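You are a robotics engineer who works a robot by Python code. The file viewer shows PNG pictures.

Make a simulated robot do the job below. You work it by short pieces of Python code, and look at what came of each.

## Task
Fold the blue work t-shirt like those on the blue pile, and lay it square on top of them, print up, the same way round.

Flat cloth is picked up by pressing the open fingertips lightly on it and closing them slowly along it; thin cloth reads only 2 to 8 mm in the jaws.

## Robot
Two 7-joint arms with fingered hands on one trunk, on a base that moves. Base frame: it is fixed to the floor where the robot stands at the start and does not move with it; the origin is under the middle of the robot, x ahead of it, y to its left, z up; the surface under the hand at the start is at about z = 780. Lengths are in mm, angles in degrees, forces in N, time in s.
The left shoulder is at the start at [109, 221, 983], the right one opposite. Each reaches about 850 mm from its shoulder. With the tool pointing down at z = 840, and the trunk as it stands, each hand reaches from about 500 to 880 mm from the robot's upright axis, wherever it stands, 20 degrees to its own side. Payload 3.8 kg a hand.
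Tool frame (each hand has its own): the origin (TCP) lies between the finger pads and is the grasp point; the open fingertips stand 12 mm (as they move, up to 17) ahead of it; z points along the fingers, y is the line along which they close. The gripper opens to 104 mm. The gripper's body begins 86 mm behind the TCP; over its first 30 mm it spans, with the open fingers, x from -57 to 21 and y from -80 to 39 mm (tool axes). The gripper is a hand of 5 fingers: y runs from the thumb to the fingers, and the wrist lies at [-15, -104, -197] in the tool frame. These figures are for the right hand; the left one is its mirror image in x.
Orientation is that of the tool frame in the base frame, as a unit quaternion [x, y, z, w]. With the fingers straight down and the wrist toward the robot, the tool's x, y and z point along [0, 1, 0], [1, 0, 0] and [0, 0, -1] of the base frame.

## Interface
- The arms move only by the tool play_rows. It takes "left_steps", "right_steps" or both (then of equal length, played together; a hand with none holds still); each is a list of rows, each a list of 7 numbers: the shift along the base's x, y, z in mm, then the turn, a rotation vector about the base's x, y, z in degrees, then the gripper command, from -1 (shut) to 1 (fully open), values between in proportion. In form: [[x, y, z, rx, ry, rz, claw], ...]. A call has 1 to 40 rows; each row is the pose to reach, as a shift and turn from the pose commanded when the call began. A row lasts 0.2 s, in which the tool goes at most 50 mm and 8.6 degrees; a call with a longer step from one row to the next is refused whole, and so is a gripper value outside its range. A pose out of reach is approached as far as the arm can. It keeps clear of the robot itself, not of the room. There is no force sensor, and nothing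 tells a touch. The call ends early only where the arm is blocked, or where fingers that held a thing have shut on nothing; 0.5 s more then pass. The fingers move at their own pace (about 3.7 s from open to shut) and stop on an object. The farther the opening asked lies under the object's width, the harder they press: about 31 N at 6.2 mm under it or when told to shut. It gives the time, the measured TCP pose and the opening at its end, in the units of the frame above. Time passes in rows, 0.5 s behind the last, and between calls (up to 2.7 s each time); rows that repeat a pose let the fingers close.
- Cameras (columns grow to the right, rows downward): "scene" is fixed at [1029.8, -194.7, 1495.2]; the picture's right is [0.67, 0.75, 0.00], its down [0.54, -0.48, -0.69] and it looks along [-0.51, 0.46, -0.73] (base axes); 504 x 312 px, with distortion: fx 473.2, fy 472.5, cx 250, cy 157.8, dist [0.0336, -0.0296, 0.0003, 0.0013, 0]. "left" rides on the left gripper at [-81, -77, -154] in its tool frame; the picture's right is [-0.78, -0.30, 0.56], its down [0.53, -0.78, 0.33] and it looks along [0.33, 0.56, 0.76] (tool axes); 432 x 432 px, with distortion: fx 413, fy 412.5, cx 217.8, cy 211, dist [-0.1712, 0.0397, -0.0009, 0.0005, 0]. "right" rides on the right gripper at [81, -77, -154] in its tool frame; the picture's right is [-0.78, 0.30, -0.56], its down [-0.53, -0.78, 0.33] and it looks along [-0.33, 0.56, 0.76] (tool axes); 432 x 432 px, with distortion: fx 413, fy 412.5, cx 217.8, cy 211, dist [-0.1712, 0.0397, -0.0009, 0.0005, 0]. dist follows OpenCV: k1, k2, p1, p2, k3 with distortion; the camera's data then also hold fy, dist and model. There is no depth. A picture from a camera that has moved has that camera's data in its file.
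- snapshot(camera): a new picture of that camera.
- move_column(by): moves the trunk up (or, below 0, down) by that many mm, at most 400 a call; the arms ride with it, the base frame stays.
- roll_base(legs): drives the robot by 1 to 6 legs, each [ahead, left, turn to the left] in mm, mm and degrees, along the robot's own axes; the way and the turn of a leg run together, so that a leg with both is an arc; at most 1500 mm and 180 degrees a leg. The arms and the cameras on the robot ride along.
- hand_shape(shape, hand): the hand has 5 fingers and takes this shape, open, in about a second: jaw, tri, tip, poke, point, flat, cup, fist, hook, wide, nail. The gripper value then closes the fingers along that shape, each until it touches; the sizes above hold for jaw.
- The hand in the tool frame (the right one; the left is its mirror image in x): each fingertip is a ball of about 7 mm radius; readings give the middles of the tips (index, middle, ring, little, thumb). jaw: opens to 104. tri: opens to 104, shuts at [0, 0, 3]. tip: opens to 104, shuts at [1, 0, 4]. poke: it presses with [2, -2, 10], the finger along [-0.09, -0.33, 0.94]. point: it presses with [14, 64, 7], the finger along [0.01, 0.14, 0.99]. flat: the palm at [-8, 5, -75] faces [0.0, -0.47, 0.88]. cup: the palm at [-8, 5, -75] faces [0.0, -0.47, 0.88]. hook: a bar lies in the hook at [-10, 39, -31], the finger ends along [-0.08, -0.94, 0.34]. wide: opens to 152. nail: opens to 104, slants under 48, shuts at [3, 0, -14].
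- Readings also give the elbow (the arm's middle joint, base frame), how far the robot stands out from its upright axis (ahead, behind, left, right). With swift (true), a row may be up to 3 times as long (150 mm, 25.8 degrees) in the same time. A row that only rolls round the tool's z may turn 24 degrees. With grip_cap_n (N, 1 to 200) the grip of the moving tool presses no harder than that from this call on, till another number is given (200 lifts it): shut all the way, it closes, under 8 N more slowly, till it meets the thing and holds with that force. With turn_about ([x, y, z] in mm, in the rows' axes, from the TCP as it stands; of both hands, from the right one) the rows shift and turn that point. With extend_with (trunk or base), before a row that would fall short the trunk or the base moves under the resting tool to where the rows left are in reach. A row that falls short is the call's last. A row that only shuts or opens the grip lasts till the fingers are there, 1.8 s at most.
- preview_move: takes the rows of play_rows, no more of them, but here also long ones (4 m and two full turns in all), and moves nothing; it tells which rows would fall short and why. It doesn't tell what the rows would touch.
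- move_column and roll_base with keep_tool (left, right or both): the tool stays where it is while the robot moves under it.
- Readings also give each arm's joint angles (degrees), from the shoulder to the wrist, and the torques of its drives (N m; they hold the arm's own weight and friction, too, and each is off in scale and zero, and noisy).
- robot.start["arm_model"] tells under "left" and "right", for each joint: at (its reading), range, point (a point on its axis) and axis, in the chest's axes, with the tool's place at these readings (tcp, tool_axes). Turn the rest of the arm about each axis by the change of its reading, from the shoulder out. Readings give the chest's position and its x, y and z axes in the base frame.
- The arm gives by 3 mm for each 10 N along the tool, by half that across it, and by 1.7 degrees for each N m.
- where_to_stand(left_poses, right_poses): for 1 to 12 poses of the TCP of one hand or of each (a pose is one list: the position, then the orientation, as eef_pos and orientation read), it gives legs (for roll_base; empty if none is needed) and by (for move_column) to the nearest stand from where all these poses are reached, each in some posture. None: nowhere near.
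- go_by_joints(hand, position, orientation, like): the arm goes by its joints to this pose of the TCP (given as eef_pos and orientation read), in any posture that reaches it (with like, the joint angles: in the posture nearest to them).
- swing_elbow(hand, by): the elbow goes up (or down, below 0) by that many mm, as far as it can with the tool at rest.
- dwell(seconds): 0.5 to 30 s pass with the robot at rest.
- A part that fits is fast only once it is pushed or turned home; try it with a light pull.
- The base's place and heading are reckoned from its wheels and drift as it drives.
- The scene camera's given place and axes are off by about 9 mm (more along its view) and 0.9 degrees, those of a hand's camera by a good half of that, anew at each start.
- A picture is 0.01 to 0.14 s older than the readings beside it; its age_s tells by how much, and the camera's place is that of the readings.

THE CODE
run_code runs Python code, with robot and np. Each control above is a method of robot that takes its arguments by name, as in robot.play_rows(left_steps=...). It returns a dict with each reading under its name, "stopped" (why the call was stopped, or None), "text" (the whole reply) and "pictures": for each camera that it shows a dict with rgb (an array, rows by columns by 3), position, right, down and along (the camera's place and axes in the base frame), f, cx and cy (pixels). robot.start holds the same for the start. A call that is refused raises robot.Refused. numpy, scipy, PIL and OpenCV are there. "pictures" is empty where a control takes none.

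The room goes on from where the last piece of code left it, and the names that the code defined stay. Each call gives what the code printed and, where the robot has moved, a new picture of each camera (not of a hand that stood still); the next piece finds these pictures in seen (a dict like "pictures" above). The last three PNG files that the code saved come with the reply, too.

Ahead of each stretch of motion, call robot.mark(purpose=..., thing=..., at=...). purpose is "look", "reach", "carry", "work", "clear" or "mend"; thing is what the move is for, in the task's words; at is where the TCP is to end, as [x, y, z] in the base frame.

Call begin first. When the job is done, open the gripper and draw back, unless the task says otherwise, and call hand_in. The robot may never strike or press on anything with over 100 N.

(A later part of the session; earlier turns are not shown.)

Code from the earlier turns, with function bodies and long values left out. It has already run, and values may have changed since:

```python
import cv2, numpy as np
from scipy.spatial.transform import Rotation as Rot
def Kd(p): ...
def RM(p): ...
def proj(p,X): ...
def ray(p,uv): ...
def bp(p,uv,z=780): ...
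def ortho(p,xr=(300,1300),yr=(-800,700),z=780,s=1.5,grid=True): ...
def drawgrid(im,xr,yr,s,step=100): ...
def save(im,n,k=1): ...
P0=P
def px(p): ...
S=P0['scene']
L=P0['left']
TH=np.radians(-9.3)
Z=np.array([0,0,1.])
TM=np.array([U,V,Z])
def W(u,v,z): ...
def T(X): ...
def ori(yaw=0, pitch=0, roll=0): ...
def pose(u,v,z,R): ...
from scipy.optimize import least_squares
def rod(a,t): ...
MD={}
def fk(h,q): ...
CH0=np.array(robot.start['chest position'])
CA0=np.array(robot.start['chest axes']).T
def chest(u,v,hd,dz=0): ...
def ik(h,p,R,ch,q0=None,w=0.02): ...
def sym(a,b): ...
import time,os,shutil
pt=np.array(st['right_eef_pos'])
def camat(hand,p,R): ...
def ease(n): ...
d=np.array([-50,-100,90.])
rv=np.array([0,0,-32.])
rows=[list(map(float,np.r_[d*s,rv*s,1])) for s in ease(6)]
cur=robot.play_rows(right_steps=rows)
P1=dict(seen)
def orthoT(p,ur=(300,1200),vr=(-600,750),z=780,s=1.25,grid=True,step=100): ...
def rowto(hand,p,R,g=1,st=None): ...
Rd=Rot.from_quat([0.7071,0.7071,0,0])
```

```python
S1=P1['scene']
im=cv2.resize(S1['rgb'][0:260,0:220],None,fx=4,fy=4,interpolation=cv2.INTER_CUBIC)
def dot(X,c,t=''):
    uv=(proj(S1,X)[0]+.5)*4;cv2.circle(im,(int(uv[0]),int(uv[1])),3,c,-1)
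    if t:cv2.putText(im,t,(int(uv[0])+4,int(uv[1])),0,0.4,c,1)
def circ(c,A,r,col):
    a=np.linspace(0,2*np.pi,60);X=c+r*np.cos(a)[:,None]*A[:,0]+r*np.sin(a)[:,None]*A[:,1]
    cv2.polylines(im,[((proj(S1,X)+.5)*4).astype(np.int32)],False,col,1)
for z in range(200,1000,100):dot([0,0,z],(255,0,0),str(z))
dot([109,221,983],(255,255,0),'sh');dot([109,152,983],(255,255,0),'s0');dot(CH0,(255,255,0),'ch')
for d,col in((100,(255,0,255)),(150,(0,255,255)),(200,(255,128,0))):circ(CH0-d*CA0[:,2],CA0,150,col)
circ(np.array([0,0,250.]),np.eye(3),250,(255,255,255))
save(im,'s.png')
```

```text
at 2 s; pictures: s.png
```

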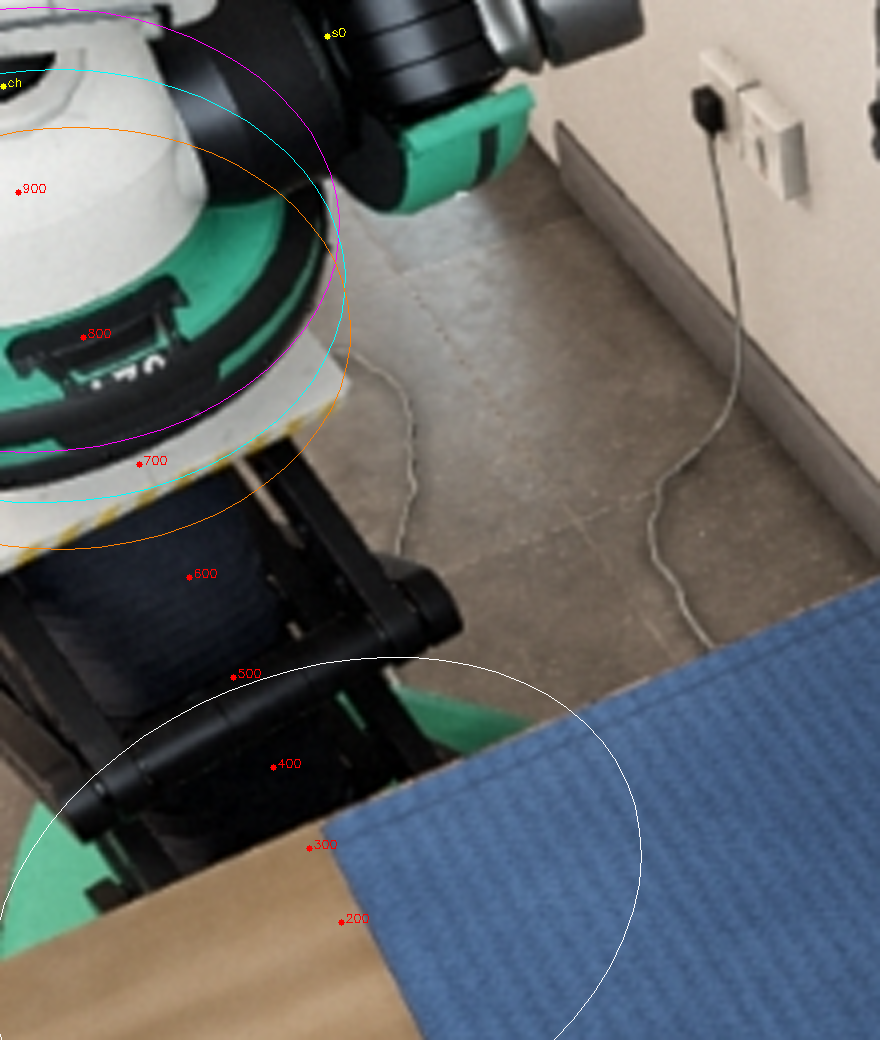

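```python
def tri(obs):
    A=np.zeros((3,3));b=np.zeros(3)
    for p,uv in obs:
        r=ray(p,[uv])[0];M=np.eye(3)-np.outer(r,r);A+=M;b+=M@np.array(p['position'])
    X=np.linalg.solve(A,b)
    return X,[np.round(proj(p,X)[0]-uv,1).tolist() for p,uv in obs]
def c4(p):return (np.array(p)+.5)/4-.5+[10,40]
for n,ob in dict(tip=[(P0['right'],px([579,431])),(P1['right'],c4([163,174]))],
   printc=[(P0['right'],px([686,708])),(P1['right'],c4([467,512]))],
   armpitL=[(S,px([1069,611])),(L,px([483,292]))],
   cuffL=[(S,px([1095,561])),(L,px([425,347]))],
   printR=[(P0['right'],px([40,62])),(L,px([838,42]))]).items():
    X,e=tri(ob);print(n,T(X).round(0),e)
print('cords',T(bp(S,[[87,88],[101,100],[100,138],[162,122],[177,162],[180,88]],0)).round(0).tolist())
def tool(hand,yaw,tilt=0,fwd=0):
    # yaw of closing axis from u ; tilt about closing axis, index side down ; fwd about tool x (fingers toward tool +y)
    s=-1 if hand=='right' else 1
    return ori(yaw,s*tilt,-fwd)
for h,y in(('left',-90),('left',-60),('right',90)):
    R=tool(h,y,20);m=1 if h=='right' else -1
    print(h,y,'z',T(R.apply([0,0,1])).round(2),'wrist',T(R.apply([-15*m,-104,-197])).round(0),'cam',T(R.apply([81*m,-77,-154])).round(0))
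print(T(tool('left',0,0,20).apply([0,0,1])))
```

```text
tip [ 942. -128.  775.] [[-0.0, 0.2], [-0.1, -0.2]]
printc [ 791. -252.  831.] [[-0.0, -0.0], [0.0, -0.0]]
armpitL [826. 488. 790.] [[2.5, -2.0], [3.6, -0.3]]
cuffL [807. 532. 795.] [[2.3, -2.0], [3.5, -0.2]]
printR [853. 250. 788.] [[0.2, -0.4], [0.3, 0.3]]
cords [[-993.0, 302.0, -0.0], [-866.0, 328.0, 0.0], [-612.0, 229.0, 0.0], [-560.0, 511.0, 0.0], [-292.0, 455.0, 0.0], [-743.0, 697.0, 0.0]]
left -90 z [ 0.34  0.   -0.94] wrist [-53. 104. 190.] cam [-129.   77.  117.]
left -60 z [ 0.3   0.17 -0.94] wrist [-98.  63. 190.] cam [-150.    2.  117.]
right 90 z [ 0.34  0.   -0.94] wrist [ -53. -104.  190.] cam [-129.  -77.  117.]
[ 3.42020143e-01  2.00828129e-17 -9.39692621e-01]
at 2 s; pictures: none, as the robot has not moved
```

```python
def emu(p,R,stand,st=None):
    st=st or cur
    x,y,h=st['robot x, y, heading'];u0,v0,hd=stand
    D=Rot.from_euler('z',h-(np.degrees(TH)+hd),degrees=True)
    return D.apply(np.array(p)-W(u0,v0,0))+[x,y,0],D*R
def foldpts(Fu,Nu,v,sg,sF,sN,th,z0=790,pw=1.0):
    # rigid swing of the crest about a slanted hinge; th in deg (0 flat, 90 upright)
    al=np.arctan2(sF-sN,Fu-Nu);out=[]
    for u,s in((Fu,sF),(Nu,sN)):
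        r=s*np.cos(al);n=np.array([-np.sin(al),sg*np.cos(al)])
        a=1-np.cos(np.radians(th));b=np.sin(np.radians(th))
        out.append(W(u+n[0]*r*a,v+n[1]*r*a,z0+r*b))
    return out
def prev(Lp,Rp,stand):
    kw={}
    if Lp:kw['left_steps']=[rowto('left',*emu(p,R,stand)) for p,R in Lp]
    if Rp:kw['right_steps']=[rowto('right',*emu(p,R,stand)) for p,R in Rp]
    t=robot.preview_move(**kw)['text']
    return ' | '.join(l[:230] for l in t.split('\n') if 'fingertips' not in l)
D=230
t0=time.time()
for stand in[(40,100,0),(80,100,0),(60,150,-15),(60,180,-25),(100,150,-15)]:
  for nm,v,sg,sF,sN in(('R',106,1,280,190),('L',380,-1,262,200)):
    pts=[foldpts(1055-D,428,v,sg,sF,sN,th) for th in(0,30,60,90,60,30,0)]
    Lp=[(a,tool('left',-60,15)) for a,b in pts];Rp=[(b,tool('right',90,0)) for a,b in pts]
    print(stand,nm,prev(Lp,Rp,stand))
print(time.time()-t0)
```

```text
(40, 100, 0) R right hand would fall short: row 1, 2, 3, 6, 7 (row 1: joint 7 at its end (1 is at the shoulder); short by 72.0 mm and 18.0 degrees; another posture of the arm reaches the last pose; with extend_with the robot looks for a place fr
(40, 100, 0) L left hand would fall short: row 4 (row 4: the arm would meet the other arm; short by 29.0 mm and 0.0 degrees; another posture of the arm reaches the last pose; with extend_with the robot looks for a place from which the rows are i | right hand would fall short: row 1, 2, 3, 5, 6, 7 (row 1: joint 7 at its end (1 is at the shoulder); short by 10.0 mm and 2.0 degrees; another posture of the arm reaches the last pose; with extend_with the robot looks for a place 
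(80, 100, 0) R right hand would fall short: row 1, 2, 6, 7 (row 1: joint 7 at its end (1 is at the shoulder); short by 46.0 mm and 12.0 degrees; another posture of the arm reaches the last pose; with extend_with the robot looks for a place from 
(80, 100, 0) L every row is in reach
(60, 150, -15) R right hand would fall short: row 1, 2, 3, 4, 5, 6, 7 (row 1: joint 7 at its end (1 is at the shoulder); short by 108.0 mm and 29.0 degrees; another posture of the arm reaches the last pose; with extend_with the robot looks for a p
(60, 150, -15) L right hand would fall short: row 1, 2, 3, 4, 5, 6, 7 (row 1: joint 7 at its end (1 is at the shoulder); short by 35.0 mm and 7.0 degrees; another posture of the arm reaches the last pose; with extend_with the robot looks for a pla
(60, 180, -25) R right hand would fall short: row 1, 2, 3, 4, 5, 6, 7 (row 1: joint 7 at its end (1 is at the shoulder); short by 139.0 mm and 38.0 degrees; another posture of the arm reaches the last pose; with extend_with the robot looks for a p
(60, 180, -25) L right hand would fall short: row 1, 2, 3, 4, 5, 6, 7 (row 1: the arm would meet the robot's body; short by 328.0 mm and 64.0 degrees; another posture of the arm reaches the last pose; with extend_with the robot looks for a place f
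(100, 150, -15) R right hand would fall short: row 1, 2, 3, 4, 5, 6, 7 (row 1: joint 7 at its end (1 is at the shoulder); short by 89.0 mm and 24.0 degrees; another posture of the arm reaches the last pose; with extend_with the robot looks for a pl
(100, 150, -15) L right hand would fall short: row 1, 2, 3, 4, 5, 6, 7 (row 1: the arm would meet the robot's body; short by 319.0 mm and 60.0 degrees; another posture of the arm reaches the last pose; with extend_with the robot looks for a place f
2.7604787349700928
at 2 s; pictures: scene
```

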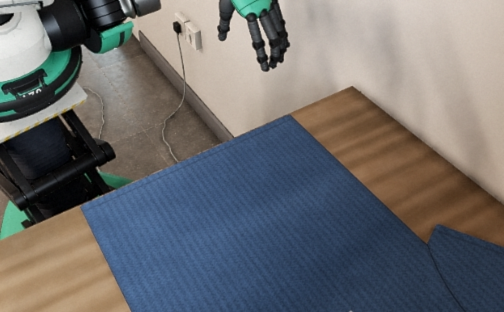

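```python
def ike(h,p,R,ch,ez,q0=None):
    c,A=ch;m=MD[h];pl=A.T@(np.array(p)-c);Rl=A.T@R.as_matrix()
    q0=m['at'] if q0 is None else q0
    def f(q):
        t,Rq,pts=fk(h,q)
        return np.r_[t-pl,300*Rot.from_matrix(Rq@Rl.T).as_rotvec(),0.1*((A@pts[3]+c)[2]-ez),0.001*(q-q0)]
    s=least_squares(f,q0,max_nfev=80)
    t,Rq,pts=fk(h,s.x)
    return s.x,np.linalg.norm(s.fun[:6]),T(pts@A.T+c)
np.set_printoptions(linewidth=200,suppress=True)
ch=chest(60,100,0)
for yaw in(90,70,50):
  for v in(106,380):
    for ez in(900,1000,1100,1200):
        q,e,pts=ike('right',W(428,v,790),tool('right',yaw),ch,ez)
        print(yaw,v,ez,q.round(0),round(e,1),pts[3].round(0))
print('left')
for yaw in(-90,-60):
  for v,z,u in((106,790,825),(380,790,825),(370,1060,765),(125,1045,785)):
    for ez in(950,1050,1150):
        q,e,pts=ike('left',W(u,v,z),tool('left',yaw,15),ch,ez)
        print(yaw,v,z,ez,q.round(0),round(e,1),pts[3].round(0))
```

```text
90 106 900 [  86.   45.  -66.  133.  -94.   69. -187.] 0.0 [ 376. -309.  900.]
90 106 1000 [ 116.   49.  -94.  133.  -83.   51. -187.] 0.0 [ 380. -321. 1000.]
90 106 1100 [ 144.   42. -121.  133.  -66.   32. -195.] 0.0 [ 369. -299. 1100.]
90 106 1200 [ 168.   24. -143.  133.   -9.   16. -242.] 0.0 [ 334. -225. 1200.]
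90 380 900 [  92.  -10.  -75.   89. -112.   70. -176.] 0.0 [436. -42. 900.]
90 380 1000 [ 114.   -8.  -92.   89.  -91.   51. -171.] 0.0 [ 451.  -53. 1000.]
90 380 1100 [ 137.  -12. -110.   89.  -62.   30. -179.] 0.0 [ 420.  -33. 1100.]
90 380 1200 [ 173.  -33. -133.   89.   51.   26. -257.] 0.2 [ 290.   57. 1180.]
70 106 900 [  86.   46.  -66.  140. -110.   71. -160.] 0.0 [ 373. -313.  900.]
70 106 1000 [ 116.   50.  -94.  140. -103.   53. -155.] 0.0 [ 377. -325. 1000.]
70 106 1100 [ 145.   43. -120.  140.  -96.   34. -150.] 0.0 [ 364. -304. 1100.]
70 106 1200 [ 169.   27. -140.  140.  -84.   11. -151.] 0.0 [ 327. -236. 1200.]
70 380 900 [  92.  -11.  -77.   95. -126.   75. -150.] 0.0 [436. -39. 900.]
70 380 1000 [ 114.   -8.  -92.   95. -109.   57. -140.] 0.0 [ 450.  -49. 1000.]
70 380 1100 [ 137.  -12. -107.   95.  -91.   37. -135.] 0.0 [ 420.  -32. 1100.]
70 380 1200 [ 178.  -33. -128.   95.   33.   12. -222.] 0.1 [ 273.   55. 1191.]
50 106 900 [  87.   43.  -69.  144. -123.   80. -134.] 0.0 [ 383. -301.  900.]
50 106 1000 [ 115.   46.  -93.  144. -118.   64. -124.] 0.0 [ 389. -312. 1000.]
50 106 1100 [ 143.   41. -116.  144. -114.   47. -115.] 0.0 [ 374. -293. 1100.]
50 106 1200 [ 168.   26. -134.  144. -116.   26.  -98.] 0.0 [ 330. -231. 1200.]
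50 380 900 [  92.  -14.  -79.   96. -137.   85. -128.] 0.0 [430. -22. 900.]
50 380 1000 [ 114.  -12.  -91.   96. -120.   69. -115.] 0.0 [ 445.  -31. 1000.]
50 380 1100 [ 137.  -15. -104.   96. -103.   50. -107.] 0.0 [ 414.  -16. 1100.]
50 380 1200 [ 181.  -34. -123.   96.  -40.   13. -130.] 0.0 [ 258.   61. 1194.]
left
-90 106 790 950 [106.  -5. -51.  13.  84. -72. -85.] 7.4 [456. 273. 980.]
-90 106 790 1050 [ 114.   -3. -116.   14.  151.  -66.  -87.] 7.5 [456. 276. 987.]
-90 106 790 1150 [ 122.  -10. -178.   21.  218.  -63.  -97.] 9.4 [ 454.  269. 1011.]
-90 380 790 950 [ 107.   20.  -54.   12.   94.  -85. -105.] 16.4 [450. 397. 982.]
-90 380 790 1050 [ 116.   19. -145.   13.  182.  -79. -111.] 16.5 [449. 399. 988.]
-90 380 790 1150 [ 288.  165. -197.    5.   57.  -87. -109.] 17.2 [ 451.  390. 1000.]
-90 370 1060 950 [ 127.   15.   -7.   16.   46. -111.  -89.] 17.0 [ 428.  394. 1094.]
-90 370 1060 1050 [ 129.   15.   -7.   13.   45. -110.  -91.] 16.5 [ 425.  392. 1103.]
-90 370 1060 1150 [ 135.   19.  -78.   10.  114. -103.  -91.] 16.4 [ 422.  390. 1108.]
-90 125 1045 950 [128.  -3. -38.  16.  75. -92. -71.] 16.4 [ 437.  287. 1091.]
-90 125 1045 1050 [130.  -3. -46.  12.  84. -91. -73.] 16.0 [ 433.  282. 1098.]
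-90 125 1045 1150 [ 136.   -2. -107.   12.  145.  -86.  -75.] 16.0 [ 432.  281. 1101.]
-60 106 790 950 [102.   9. -70.  47.  76. -58. -31.] 0.0 [457. 341. 950.]
-60 106 790 1050 [ 128.    4. -132.   47.  143.  -37.  -42.] 0.0 [ 452.  322. 1050.]
-60 106 790 1150 [ 137.  -13. -174.   48.  210.  -35.  -71.] 1.2 [ 434.  254. 1082.]
-60 380 790 950 [100.  37. -66.  49.  94. -64. -60.] 0.0 [414. 474. 950.]
-60 380 790 1050 [ 130.   31. -139.   49.  161.  -46.  -77.] 0.0 [ 418.  455. 1050.]
-60 380 790 1150 [ 317.  168. -366.   49.  222.  -50. -101.] 1.1 [ 434.  382. 1086.]
-60 370 1060 950 [ 113.   13.   -1.   47.   33. -110.  -58.] 1.5 [ 449.  387. 1025.]
-60 370 1060 1050 [120.  29. -43.  46.  76. -97. -49.] 0.0 [ 423.  446. 1050.]
-60 370 1060 1150 [ 154.   31. -131.   46.  149.  -73.  -59.] 0.0 [ 369.  452. 1150.]
-60 125 1045 950 [115. -13.   1.  40.  18. -97. -44.] 2.1 [ 448.  256. 1033.]
-60 125 1045 1050 [119.  -2. -31.  38.  51. -90. -36.] 0.0 [ 451.  297. 1050.]
-60 125 1045 1150 [ 149.    4. -129.   38.  151.  -64.  -41.] 0.0 [ 408.  317. 1150.]
at 2 s; pictures: none, as the robot has not moved
```

```python
from scipy.spatial.transform import Slerp
def chnow(): return np.array(cur['chest position']),np.array(cur['chest axes']).T
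for z in(950,850,790):
  for ez in(900,1000,1100,1200):
    q,e,pts=ike('left',W(465,410,z),tool('left',0),chnow(),ez);print(z,ez,q.round(0),round(e,1),pts[3].round(0))
def G(w): return float(np.clip(w/52-1,-1,1))
def now(h): return np.array(cur[h+'_eef_pos']),Rot.from_quat(cur[h+'_orientation'])
def path(h,wps,n,g,start=None,ez=True):
    # wps: list of (p,R); smooth curve from present pose through wps, n rows
    from scipy.interpolate import PchipInterpolator
    p0,R0=start or now(h)
    ps=np.array([p0]+[w[0] for w in wps]);Rs=Rot.concatenate([R0]+[w[1] for w in wps])
    d=np.linalg.norm(np.diff(ps,axis=0),axis=1)+1e-3+2*np.degrees([(Rs[i+1]*Rs[i].inv()).magnitude() for i in range(len(wps))])
    s=np.r_[0,np.cumsum(d)]/d.sum();s[-1]=1
    t=np.clip(ease(n) if ez else np.arange(1,n+1)/n,0,1)
    pp=PchipInterpolator(s,ps)(t);RR=Slerp(s,Rs)(t)
    gs=np.broadcast_to(g,(n,))
    return [list(map(float,np.r_[pp[i]-p0,np.degrees((RR[i]*R0.inv()).as_rotvec()),gs[i]])) for i in range(n)]
def chk(rows):
    a=np.array([[0]*7]+rows);return np.linalg.norm(np.diff(a[:,:3],axis=0),axis=1).max().round(0),np.linalg.norm(np.diff(a[:,3:6],axis=0),axis=1).max().round(1)
def pv(**kw): print(' | '.join(l for l in robot.preview_move(**kw)['text'].split('\n') if 'fingertips' not in l),[chk(v) for v in kw.values()])
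def rep(r=None):
    r=r or cur
    print('t',r['time'],'stopped',r['stopped'],'base',r['robot x, y, heading'],'chest',r['chest position'],'out',r['stands out'])
    for h in('left','right'):
        R=Rot.from_quat(r[h+'_orientation'])
        print(h,T(r[h+'_eef_pos']).round(1),'w',r[h+'_width'],'y',T(R.apply([0,1,0])).round(2),'z',T(R.apply([0,0,1])).round(3),'elbow',T(r[h+'_elbow']).round(0),'q',r[h+'_joint angles'],'\n   tq',r[h+'_joint torques'],'tips',r[h+'_fingertips'])
Lr=path('left',[(W(465,410,815),tool('left',0))],14,G(52))
Rr_=path('right',[(W(480,30,930),tool('right',5)),(W(465,76,815),tool('right',10))],14,G(52))
pv(left_steps=Lr,right_steps=Rr_)
```

```text
950 900 [  66.   59.   -4.  115.   70. -105.   19.] 0.0 [158. 504. 900.]
950 1000 [114.  83. -65. 115.  88. -82.  24.] 0.0 [  85.  529. 1000.]
950 1100 [ 207.   68. -168.  115.  105.  -61.   21.] 0.0 [  44.  504. 1100.]
950 1200 [ 209.   42. -185.  115.  132.  -40.    7.] 0.0 [  36.  431. 1200.]
850 900 [ 36.  71.   4. 123.  70. -83.  21.] 0.0 [ 81. 517. 900.]
850 1000 [ 209.   88. -178.  123.   82.  -64.   26.] 0.0 [  51.  528. 1000.]
850 1100 [ 26. 114.  -5. 123.  95. -45.  27.] 0.0 [  45.  504. 1100.]
850 1200 [ 200.   41. -191.  123.  122.  -22.   14.] 0.0 [  69.  434. 1200.]
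790 900 [ 201.  107. -173.  124.   66.  -72.   22.] 0.0 [ 57. 517. 900.]
790 1000 [ 38.  93. -19. 124.  75. -54.  29.] 0.0 [  48.  528. 1000.]
790 1100 [ 18. 115.  -8. 124.  85. -35.  34.] 0.0 [  62.  505. 1100.]
790 1200 [ 10. 142. -13. 124. 108. -10.  27.] 0.0 [ 109.  430. 1200.]
every row is in reach [(np.float64(20.0), np.float64(0.8)), (np.float64(40.0), np.float64(3.3))]
at 2 s; pictures: scene
```

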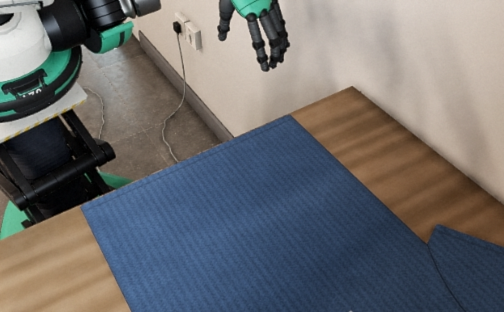

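```python
robot.mark(purpose='reach',thing='hem of the blue work t-shirt',at=list(map(float,W(465,76,790))))
cur=robot.play_rows(left_steps=Lr,right_steps=Rr_);rep()
```

```text
t 5.2 stopped None base [2.7, 0.4, -0.1] chest [71.7, 0.0, 996.4] out [590.0, 320.0, 580.0, 400.0]
left [465.3 410.2 815.5] w 51.5 y [ 1.    0.01 -0.  ] z [-0.001 -0.002 -1.   ] elbow [ 49. 529. 985.] q [110.1, 90.8, -84.2, 123.5, 77.1, -61.0, 27.4] 
   tq [7.87, 0.86, 7.08, -1.25, -0.44, 0.77, 0.24] tips [[-5.8, 33.3, 3.9], [10.7, 33.4, 4.3], [26.9, 34.0, -0.5], [42.4, 36.1, -12.2], [-0.3, -33.8, 2.4]]
right [465.   75.8 814.4] w 51.5 y [0.98 0.17 0.  ] z [ 0.003 -0.007 -1.   ] elbow [ 402. -270. 1103.] q [138.7, 27.6, -108.0, 127.0, -110.1, 77.4, -77.9] 
   tq [11.59, 1.46, 6.89, -2.78, -0.81, -0.01, 0.07] tips [[5.9, 32.9, 4.0], [-10.3, 33.6, 3.2], [-26.5, 33.4, -0.2], [-42.4, 36.1, -11.9], [-0.9, -33.8, 2.8]]
at 5 s; pictures: scene, right, left
```

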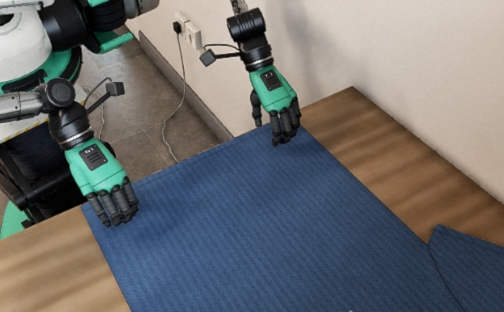

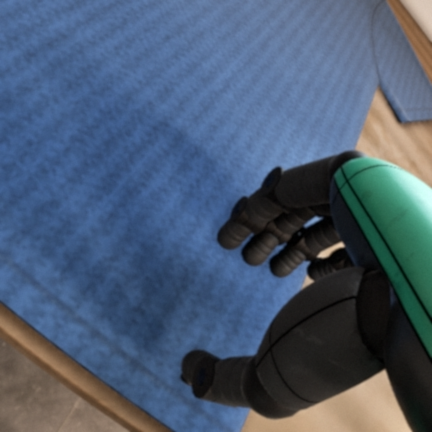

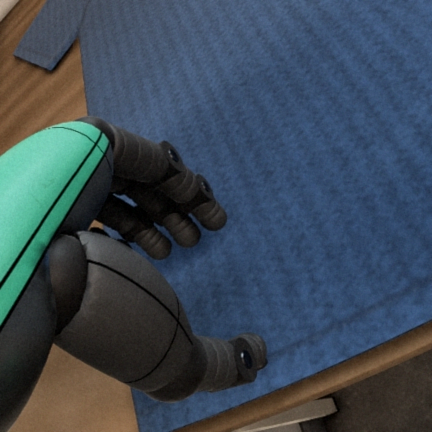

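```python
P2=dict(seen);C2=dict(cur)
def tips(h,st=None):
    st=st or cur
    return np.array(st[h+'_eef_pos'])+Rot.from_quat(st[h+'_orientation']).apply(np.array(st[h+'_fingertips']))
def ann(p,k=2.5,pts=None):
    im=cv2.resize(p['rgb'],None,fx=k,fy=k,interpolation=cv2.INTER_CUBIC)
    X=np.r_[tips('left'),tips('right')] if pts is None else pts
    for uv in (proj(p,X)+.5)*k:
        if uv[0]>0: cv2.circle(im,(int(uv[0]),int(uv[1])),3,(255,0,0),-1)
    return im
for k in('left','right','scene'):save(ann(P2[k]),k+'.png')
```

```text
at 5 s; pictures: left.png, right.png, scene.png
```

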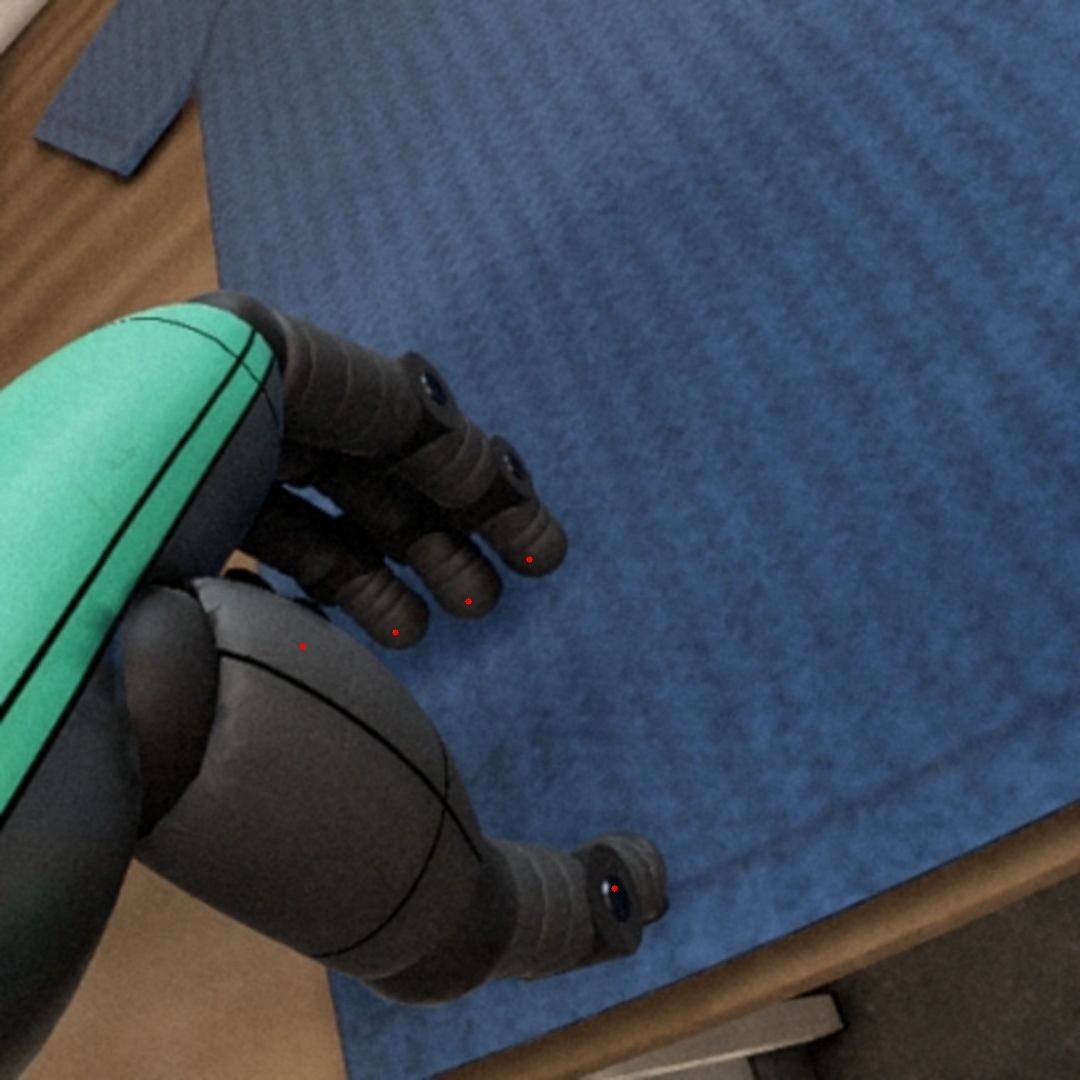

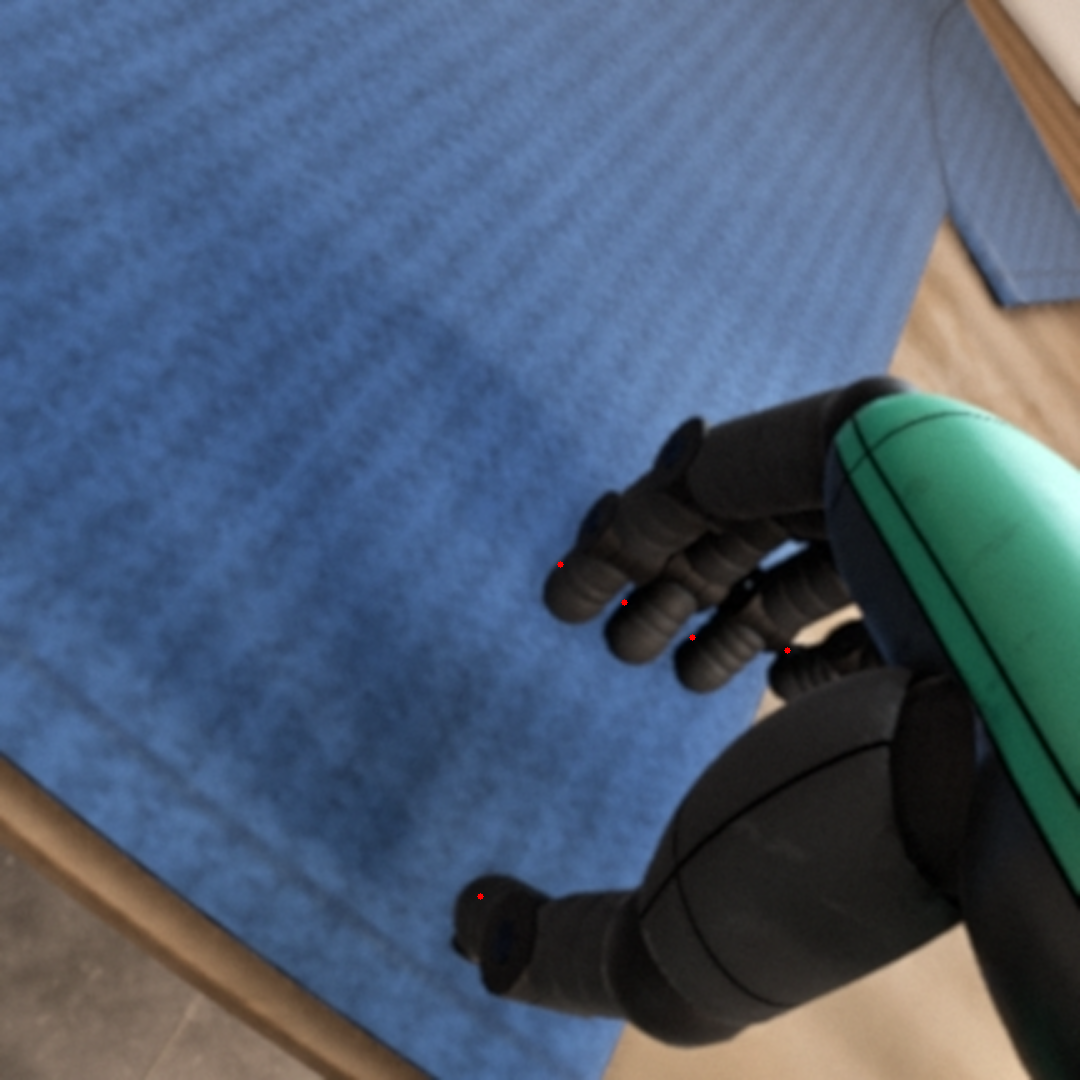

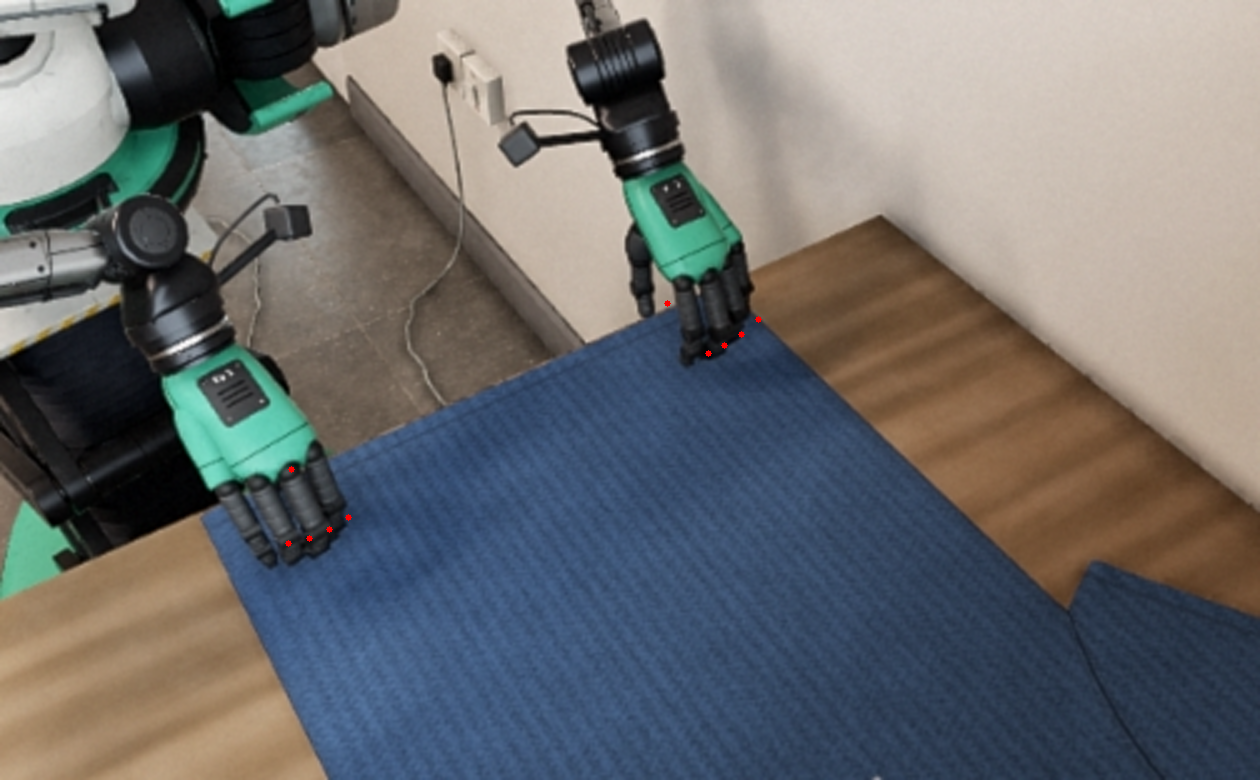

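```python
def corr(p,c):
    d=dict(p);M=RM(p);Rc=Rot.from_rotvec(np.radians(c[3:])).as_matrix()
    d['position']=np.array(p['position'])+c[:3]@M
    d['right'],d['down'],d['along']=Rc@M
    return d
views=dict(S=('scene',P0['scene']),L0=('left',P0['left']),L2=('left',P2['left']),R0=('right',P0['right']),R1=('right',P1['right']),R2=('right',P2['right']))
pobs=dict(aL=dict(S=px([1069,611]),L0=px([483,292]),L2=px([195,95])),cL=dict(S=px([1095,561]),L0=px([425,347]),L2=px([128,172])),tL=dict(L0=px([320,262]),L2=px([34,135])),
 aR=dict(R0=px([333,399]),R2=px([947,210])),cR=dict(R0=px([375,474]),R2=px([1005,303])),tR=dict(R0=px([579,431]),R1=c4([163,174])),pc=dict(R0=px([40,62]),L0=px([838,42])),
 hL=dict(S=px([723,288])),hR=dict(S=px([202,517])))
lobs=[('hL','hR',dict(L0=[[1078,908],[720,1003]],L2=[[1078,799],[425,1078]],R2=[[0,752],[435,1078]])),
 ('hL','aL',dict(L0=[[582,890]],L2=[[218,285],[347,1075]])),('hR','aR',dict(S=[[327,778]],R0=[[0,765]],R2=[[890,368],[605,1078]]))]
tl0,tr0,tl2,tr2=tips('left',robot.start),tips('right',robot.start),tips('left',C2),tips('right',C2)
fobs=[('L2',tl2[:3],[[535,545],[469,587],[397,618]],2),('R2',tr2[:3],[[574,594],[636,634],[703,664]],2),('L0',tl0[:3],[[500,446],[440,492],[372,522]],2),('R0',tr0[:3],[[607,497],[662,540],[728,570]],2),
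 ('S',np.array([tl2[0],tl2[4],tr2[3],tl0[0],tl0[4]]),[[691,355],[645,307],[267,558],[662,168],[556,94]],2)]
names=list(pobs);vn=[k for k in views if k!='S']
x0=np.r_[np.zeros(18),np.zeros(6*len(vn)),784,np.concatenate([bp(views[list(o)[0]][1],[list(o.values())[0]],784)[0,:2] for o in pobs.values()])]
def unpack(x):
    cc=dict(scene=x[0:6],left=x[6:12],right=x[12:18]);e=x[18:18+6*len(vn)].reshape(-1,6);z=x[18+6*len(vn)]
    return cc,e,z,dict(zip(names,np.c_[x[19+6*len(vn):].reshape(-1,2),np.full(len(names),z)]))
def res(x):
    cc,e,z,X=unpack(x);r=[]
    c0={k:corr(p,cc[c]) for k,(c,p) in views.items()};c1=dict(c0)
    for k,ee in zip(vn,e):c1[k]=corr(c0[k],ee);r+=list(ee/[2,2,2,.25,.25,.25])
    for n,o in pobs.items():
        for k,uv in o.items():r+=list((proj(c1[k],X[n])[0]-uv)/1.0)
    for a,b,o in lobs:
        d=X[b]-X[a];nn=np.cross(d,Z);nn/=np.linalg.norm(nn)
        for k,uv in o.items():r+=list((bp(c1[k],px(uv),z)-X[a])@nn/1.2)
    for k,Xs,uv,sd in fobs:r+=list(((proj(c0[k],Xs)-px(uv))/sd).ravel())
    r+=list(cc['scene']/[6,6,10,.6,.6,.6]);r+=list(cc['left']/[3.5,3.5,5,.4,.4,.4]);r+=list(cc['right']/[3.5,3.5,5,.4,.4,.4])
    return np.array(r)
s=least_squares(res,x0);CC,e,zc,X=unpack(s.x)
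print({k:v.round(2) for k,v in CC.items()},'z',zc,'sd',np.sqrt(np.linalg.inv(s.jac.T@s.jac)[18+6*len(vn),18+6*len(vn)]),'cost',s.cost,len(s.fun));print(e.round(1))
for n in X:print(n,T(X[n]).round(1))
def cam(k,Pp=None): return corr((Pp or seen)[k],CC[k])
print('shoulder etc R',T(bp(cam('right',P0),px([[474,166],[387,15],[385,0],[775,398]]),zc)).round(0).tolist(),'L',T(bp(cam('left',P0),px([[490,33],[263,150],[455,0],[292,1075]]),zc)).round(0).tolist())
print('table edge',T(bp(cam('scene',P0),px([[882,215],[0,600]]),zc-4)).round(0).tolist(),T(bp(cam('left',P2),px([[1078,860],[590,1078]]),zc-10)).round(0).tolist())
```

```text
{'scene': array([ 5.06, -2.32, -5.54, -0.22, -0.69, -0.6 ]), 'left': array([-1.12,  2.32,  1.22,  0.2 , -0.07,  0.48]), 'right': array([-2.95, -6.19, -1.01,  0.01, -0.17,  0.05])} z 782.8184431208118 sd 2.32001282316222 cost 17.479004164947572 131
[[ 0.1  0.6 -0.1  0.  -0.   0.1]
 [-0.2  0.  -0.2  0.  -0.   0.1]
 [-0.2  0.7  0.2  0.1 -0.   0.1]
 [-0.6  0.5 -0.1  0.1  0.1  0.1]
 [ 1.3 -0.4  0.1 -0.  -0.2 -0.1]]
aL [830.6 502.5 782.8]
cL [815.5 548.5 782.8]
tL [949.5 630.4 782.8]
aR [824.1   7.5 782.8]
cR [806.2 -38.2 782.8]
tR [ 938.9 -123.2  782.8]
pc [857.7 255.1 782.8]
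hL [417.2 506.3 782.8]
hR [412.1  14.2 782.8]
shoulder etc R [[1055.0, 46.0, 783.0], [1108.0, 167.0, 783.0], [1119.0, 177.0, 783.0], [1116.0, -241.0, 783.0]] L [[1062.0, 457.0, 783.0], [1128.0, 689.0, 783.0], [1131.0, 480.0, 783.0], [422.0, 700.0, 783.0]]
table edge [[413.0, 703.0, 779.0], [401.0, -131.0, 779.0]] [[408.0, 346.0, 773.0], [407.0, 451.0, 773.0]]
at 5 s; pictures: none, as the robot has not moved
```

```python
def rel(dl=None,dr=None,n=2,gl=None,gr=None,prof=None,**kw):
    global cur
    k={};pr=ease(n) if prof is None else prof
    for h,d,g in(('left',dl,gl),('right',dr,gr)):
        if d is None: continue
        gs=np.broadcast_to(g,(len(pr),))
        k[h+'_steps']=[list(map(float,np.r_[W(*d)*s,0,0,0,gg])) for s,gg in zip(pr,gs)]
    cur=robot.play_rows(**k,**kw);return cur
rel((0,0,-19),(0,0,-19),3,G(52),G(52));rep()
rel((0,0,-4),(0,0,-4),1,G(52),G(52));rep()
```

```text
t 6.1 stopped None base [2.7, 0.4, -0.1] chest [71.9, 0.2, 996.3] out [590.0, 320.0, 580.0, 390.0]
left [464.9 410.3 796.2] w 51.5 y [ 1.    0.01 -0.  ] z [-0.001 -0.004 -1.   ] elbow [ 48. 529. 984.] q [108.0, 91.2, -85.5, 123.9, 74.8, -58.1, 28.2] 
   tq [7.62, 0.87, 6.81, -1.51, -0.51, 0.83, 0.16] tips [[-5.8, 33.3, 3.9], [10.7, 33.4, 4.3], [26.9, 34.0, -0.5], [42.4, 36.1, -12.2], [-0.3, -33.8, 2.4]]
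right [464.9  76.3 796.2] w 51.5 y [0.98 0.17 0.  ] z [ 0.002 -0.004 -1.   ] elbow [ 406. -266. 1095.] q [136.9, 26.9, -109.8, 127.3, -113.1, 76.7, -75.9] 
   tq [12.13, 0.46, 7.16, -2.44, -0.7, 0.05, 0.08] tips [[5.9, 32.9, 4.0], [-10.3, 33.6, 3.2], [-26.5, 33.4, -0.2], [-42.4, 36.1, -11.9], [-0.9, -33.8, 2.8]]
t 6.8 stopped None base [2.7, 0.4, -0.1] chest [71.4, 0.1, 996.4] out [590.0, 320.0, 580.0, 390.0]
left [465.  410.7 792.9] w 51.5 y [ 1.    0.01 -0.  ] z [-0.001 -0.002 -1.   ] elbow [ 48. 529. 984.] q [107.5, 91.1, -85.7, 123.8, 74.3, -57.6, 28.3] 
   tq [7.94, 0.59, 6.69, -1.19, -0.36, 0.69, 0.21] tips [[-5.8, 33.3, 3.9], [10.7, 33.4, 4.3], [26.9, 34.0, -0.5], [42.4, 36.1, -12.2], [-0.3, -33.8, 2.4]]
right [464.9  76.2 793.7] w 51.5 y [0.98 0.17 0.  ] z [ 0.004 -0.005 -1.   ] elbow [ 407. -266. 1094.] q [136.5, 26.8, -110.1, 127.3, -113.7, 76.6, -75.7] 
   tq [10.36, -0.48, 5.58, -2.26, -0.55, -0.22, 0.05] tips [[5.9, 32.9, 4.0], [-10.3, 33.6, 3.2], [-26.5, 33.4, -0.2], [-42.4, 36.1, -11.9], [-0.9, -33.8, 2.8]]
at 7 s; pictures: scene, right, left
```

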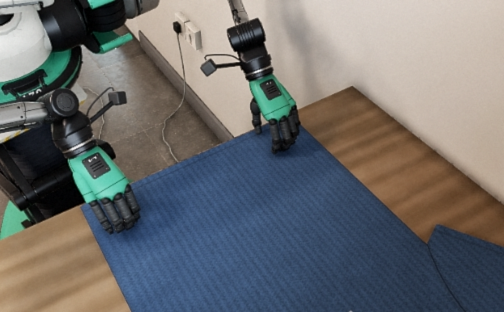

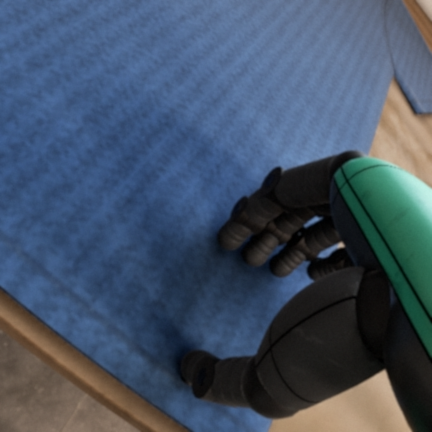

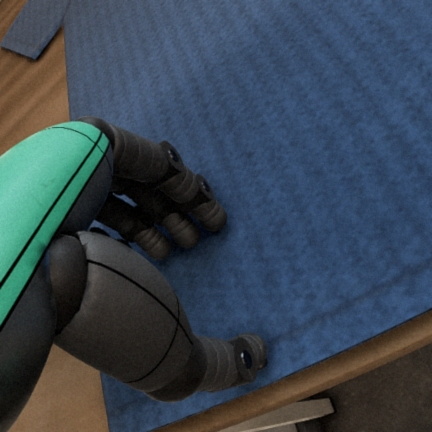

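```python
rel((0,0,-3),(0,0,-1.5),1,G(52),G(52));rep()
```

```text
t 7.5 stopped None base [2.7, 0.4, -0.1] chest [70.5, -0.3, 996.6] out [590.0, 320.0, 580.0, 390.0]
left [465.6 410.  792.3] w 52.2 y [1.   0.01 0.  ] z [ 0.002 -0.001 -1.   ] elbow [ 49. 529. 984.] q [107.3, 91.0, -85.8, 123.7, 74.0, -57.3, 28.6] 
   tq [5.51, 0.99, 4.85, -0.54, -0.2, 0.49, 0.24] tips [[-5.8, 33.3, 3.9], [10.7, 33.4, 4.3], [26.9, 34.0, -0.5], [42.4, 36.1, -12.2], [0.2, -34.3, 2.9]]
right [464.8  76.2 793.6] w 51.8 y [0.98 0.17 0.01] z [ 0.007 -0.005 -1.   ] elbow [ 407. -265. 1093.] q [136.4, 26.7, -110.1, 127.2, -113.9, 76.6, -75.6] 
   tq [9.82, -0.65, 4.35, -1.44, -0.1, -0.32, 0.05] tips [[5.9, 32.9, 4.0], [-10.7, 32.6, 3.8], [-26.5, 33.4, -0.2], [-42.4, 36.1, -11.9], [-0.9, -33.8, 2.8]]
at 8 s; pictures: scene
```

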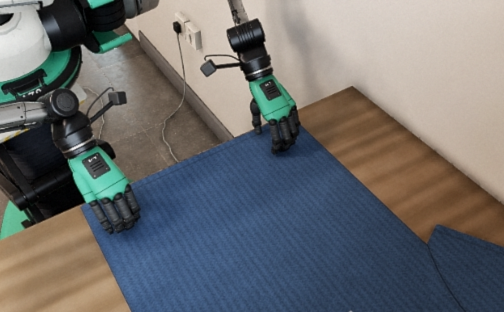

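```python
gs=list(np.linspace(G(52),-1,9)[1:])+[-1]
rel((0,0,0),(0,0,0),len(gs),gs,gs);rep()
for k in('left','right'):save(robot.snapshot(camera=k)['pictures'][k]['rgb'],k+'.png',2)
```

```text
t 11.2 stopped None base [2.8, 0.5, -0.1] chest [71.0, 0.1, 996.5] out [580.0, 320.0, 580.0, 390.0]
left [465.7 410.4 792.2] w 6.1 y [1.   0.01 0.  ] z [ 0.005 -0.004 -1.   ] elbow [ 48. 529. 984.] q [107.3, 91.1, -85.8, 123.8, 74.0, -57.0, 28.6] 
   tq [5.47, 0.83, 4.49, -0.94, -0.25, 0.0, 0.12] tips [[-10.9, 12.6, 4.5], [10.0, 7.5, 2.9], [26.3, 7.0, 1.3], [44.1, 8.2, -11.5], [-4.7, 0.7, -1.8]]
right [464.7  76.7 793. ] w 7.9 y [0.98 0.18 0.01] z [ 0.008 -0.003 -1.   ] elbow [ 407. -266. 1093.] q [136.5, 26.8, -110.2, 127.4, -114.1, 76.6, -75.5] 
   tq [9.41, 0.51, 4.77, -1.35, 0.09, -0.33, 0.01] tips [[2.9, 13.9, 3.7], [-11.4, 12.7, 3.2], [-26.6, 7.8, 1.3], [-42.9, 9.2, -12.1], [0.9, -0.8, -0.7]]
at 12 s; pictures: scene, right, left, left.png, right.png
```

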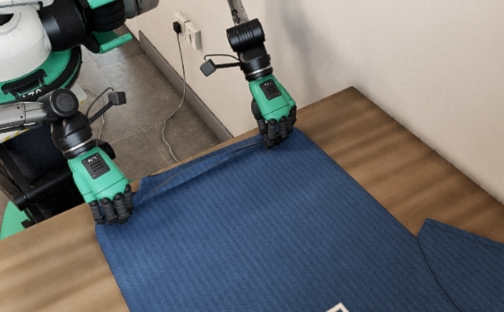

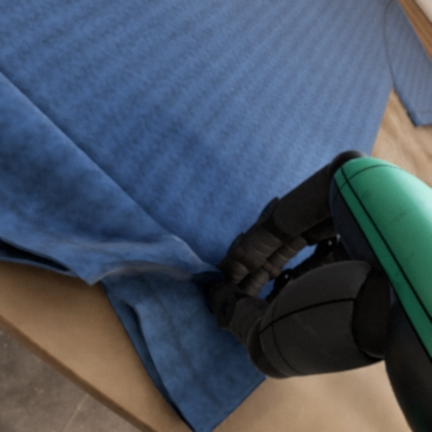

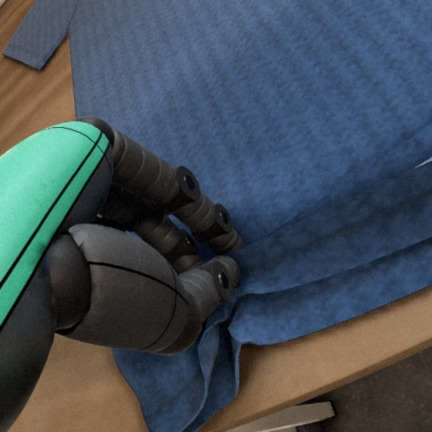

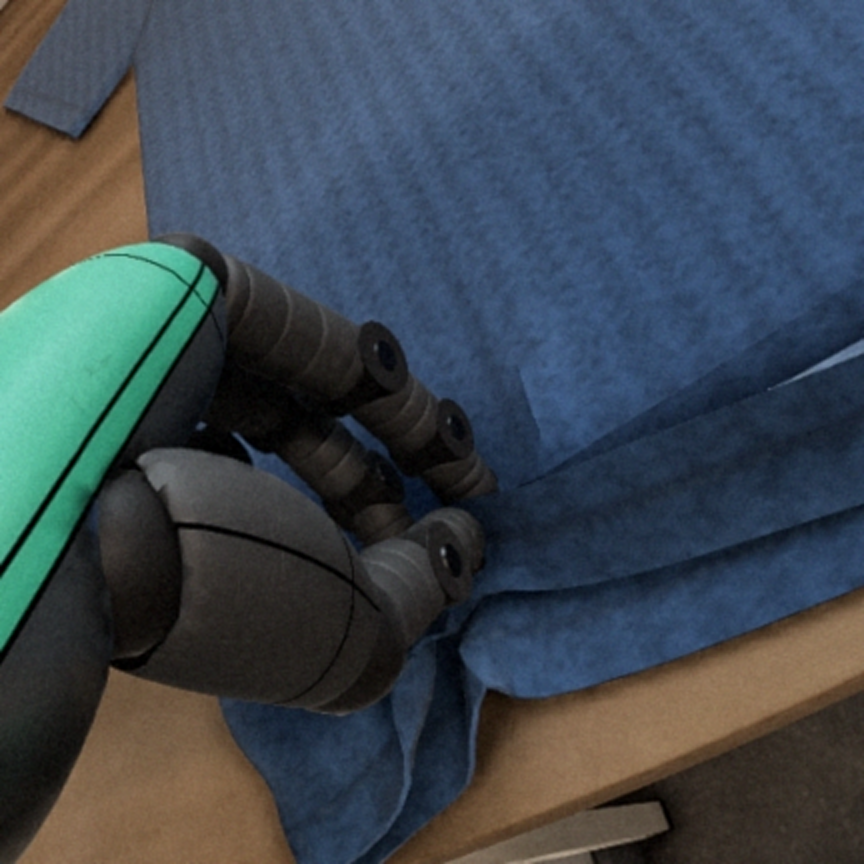

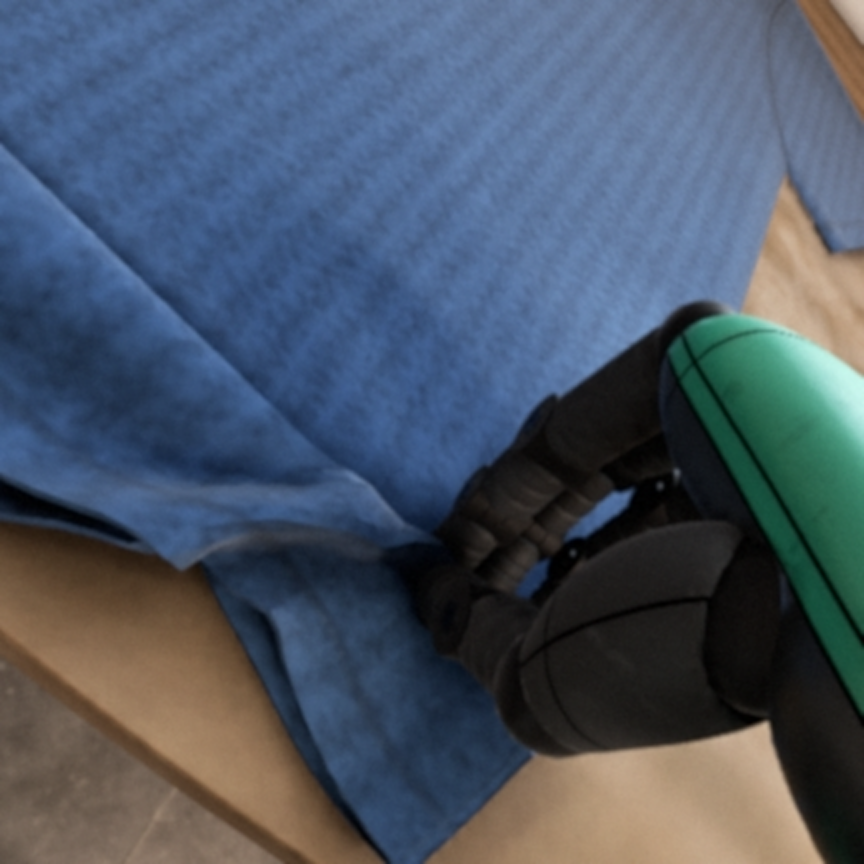

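```python
robot.mark(purpose='work',thing='blue work t-shirt, drawn over the table edge so that its shoulders come in reach',at=list(map(float,W(255,76,815))))
rel((-25,0,38),(-25,0,37),5,-1,-1);rep()
for k in('left','right','scene'):save(robot.snapshot(camera=k)['pictures'][k]['rgb'],k+'.png',2.3)
```

```text
t 13.4 stopped None base [2.7, 0.4, -0.1] chest [72.0, 0.0, 996.2] out [550.0, 320.0, 580.0, 390.0]
left [440.6 410.1 826.9] w 0.0 y [ 1. -0.  0.] z [ 0.002 -0.001 -1.   ] elbow [ 24. 526. 987.] q [109.7, 95.8, -81.4, 127.8, 79.7, -62.1, 25.8] 
   tq [7.14, 0.19, 6.75, -1.85, -0.33, 0.65, 0.19] tips [[-7.2, 14.4, 5.5], [12.0, 5.4, 3.2], [27.3, 1.8, 0.6], [42.6, 3.3, -12.7], [-3.1, 1.8, -0.3]]
right [439.4  76.  827.5] w 2.5 y [0.98 0.17 0.  ] z [ 0.003 -0.007 -1.   ] elbow [ 398. -268. 1110.] q [139.9, 27.1, -105.0, 130.3, -107.4, 80.5, -75.2] 
   tq [10.9, 0.4, 6.6, -3.1, -0.71, 0.06, 0.02] tips [[8.5, 12.8, 5.3], [-12.0, 7.1, 2.3], [-27.0, 3.7, 1.5], [-42.9, 5.5, -12.6], [4.8, 3.7, -1.5]]
at 14 s; pictures: scene, right, left, left.png, right.png, scene.png
```

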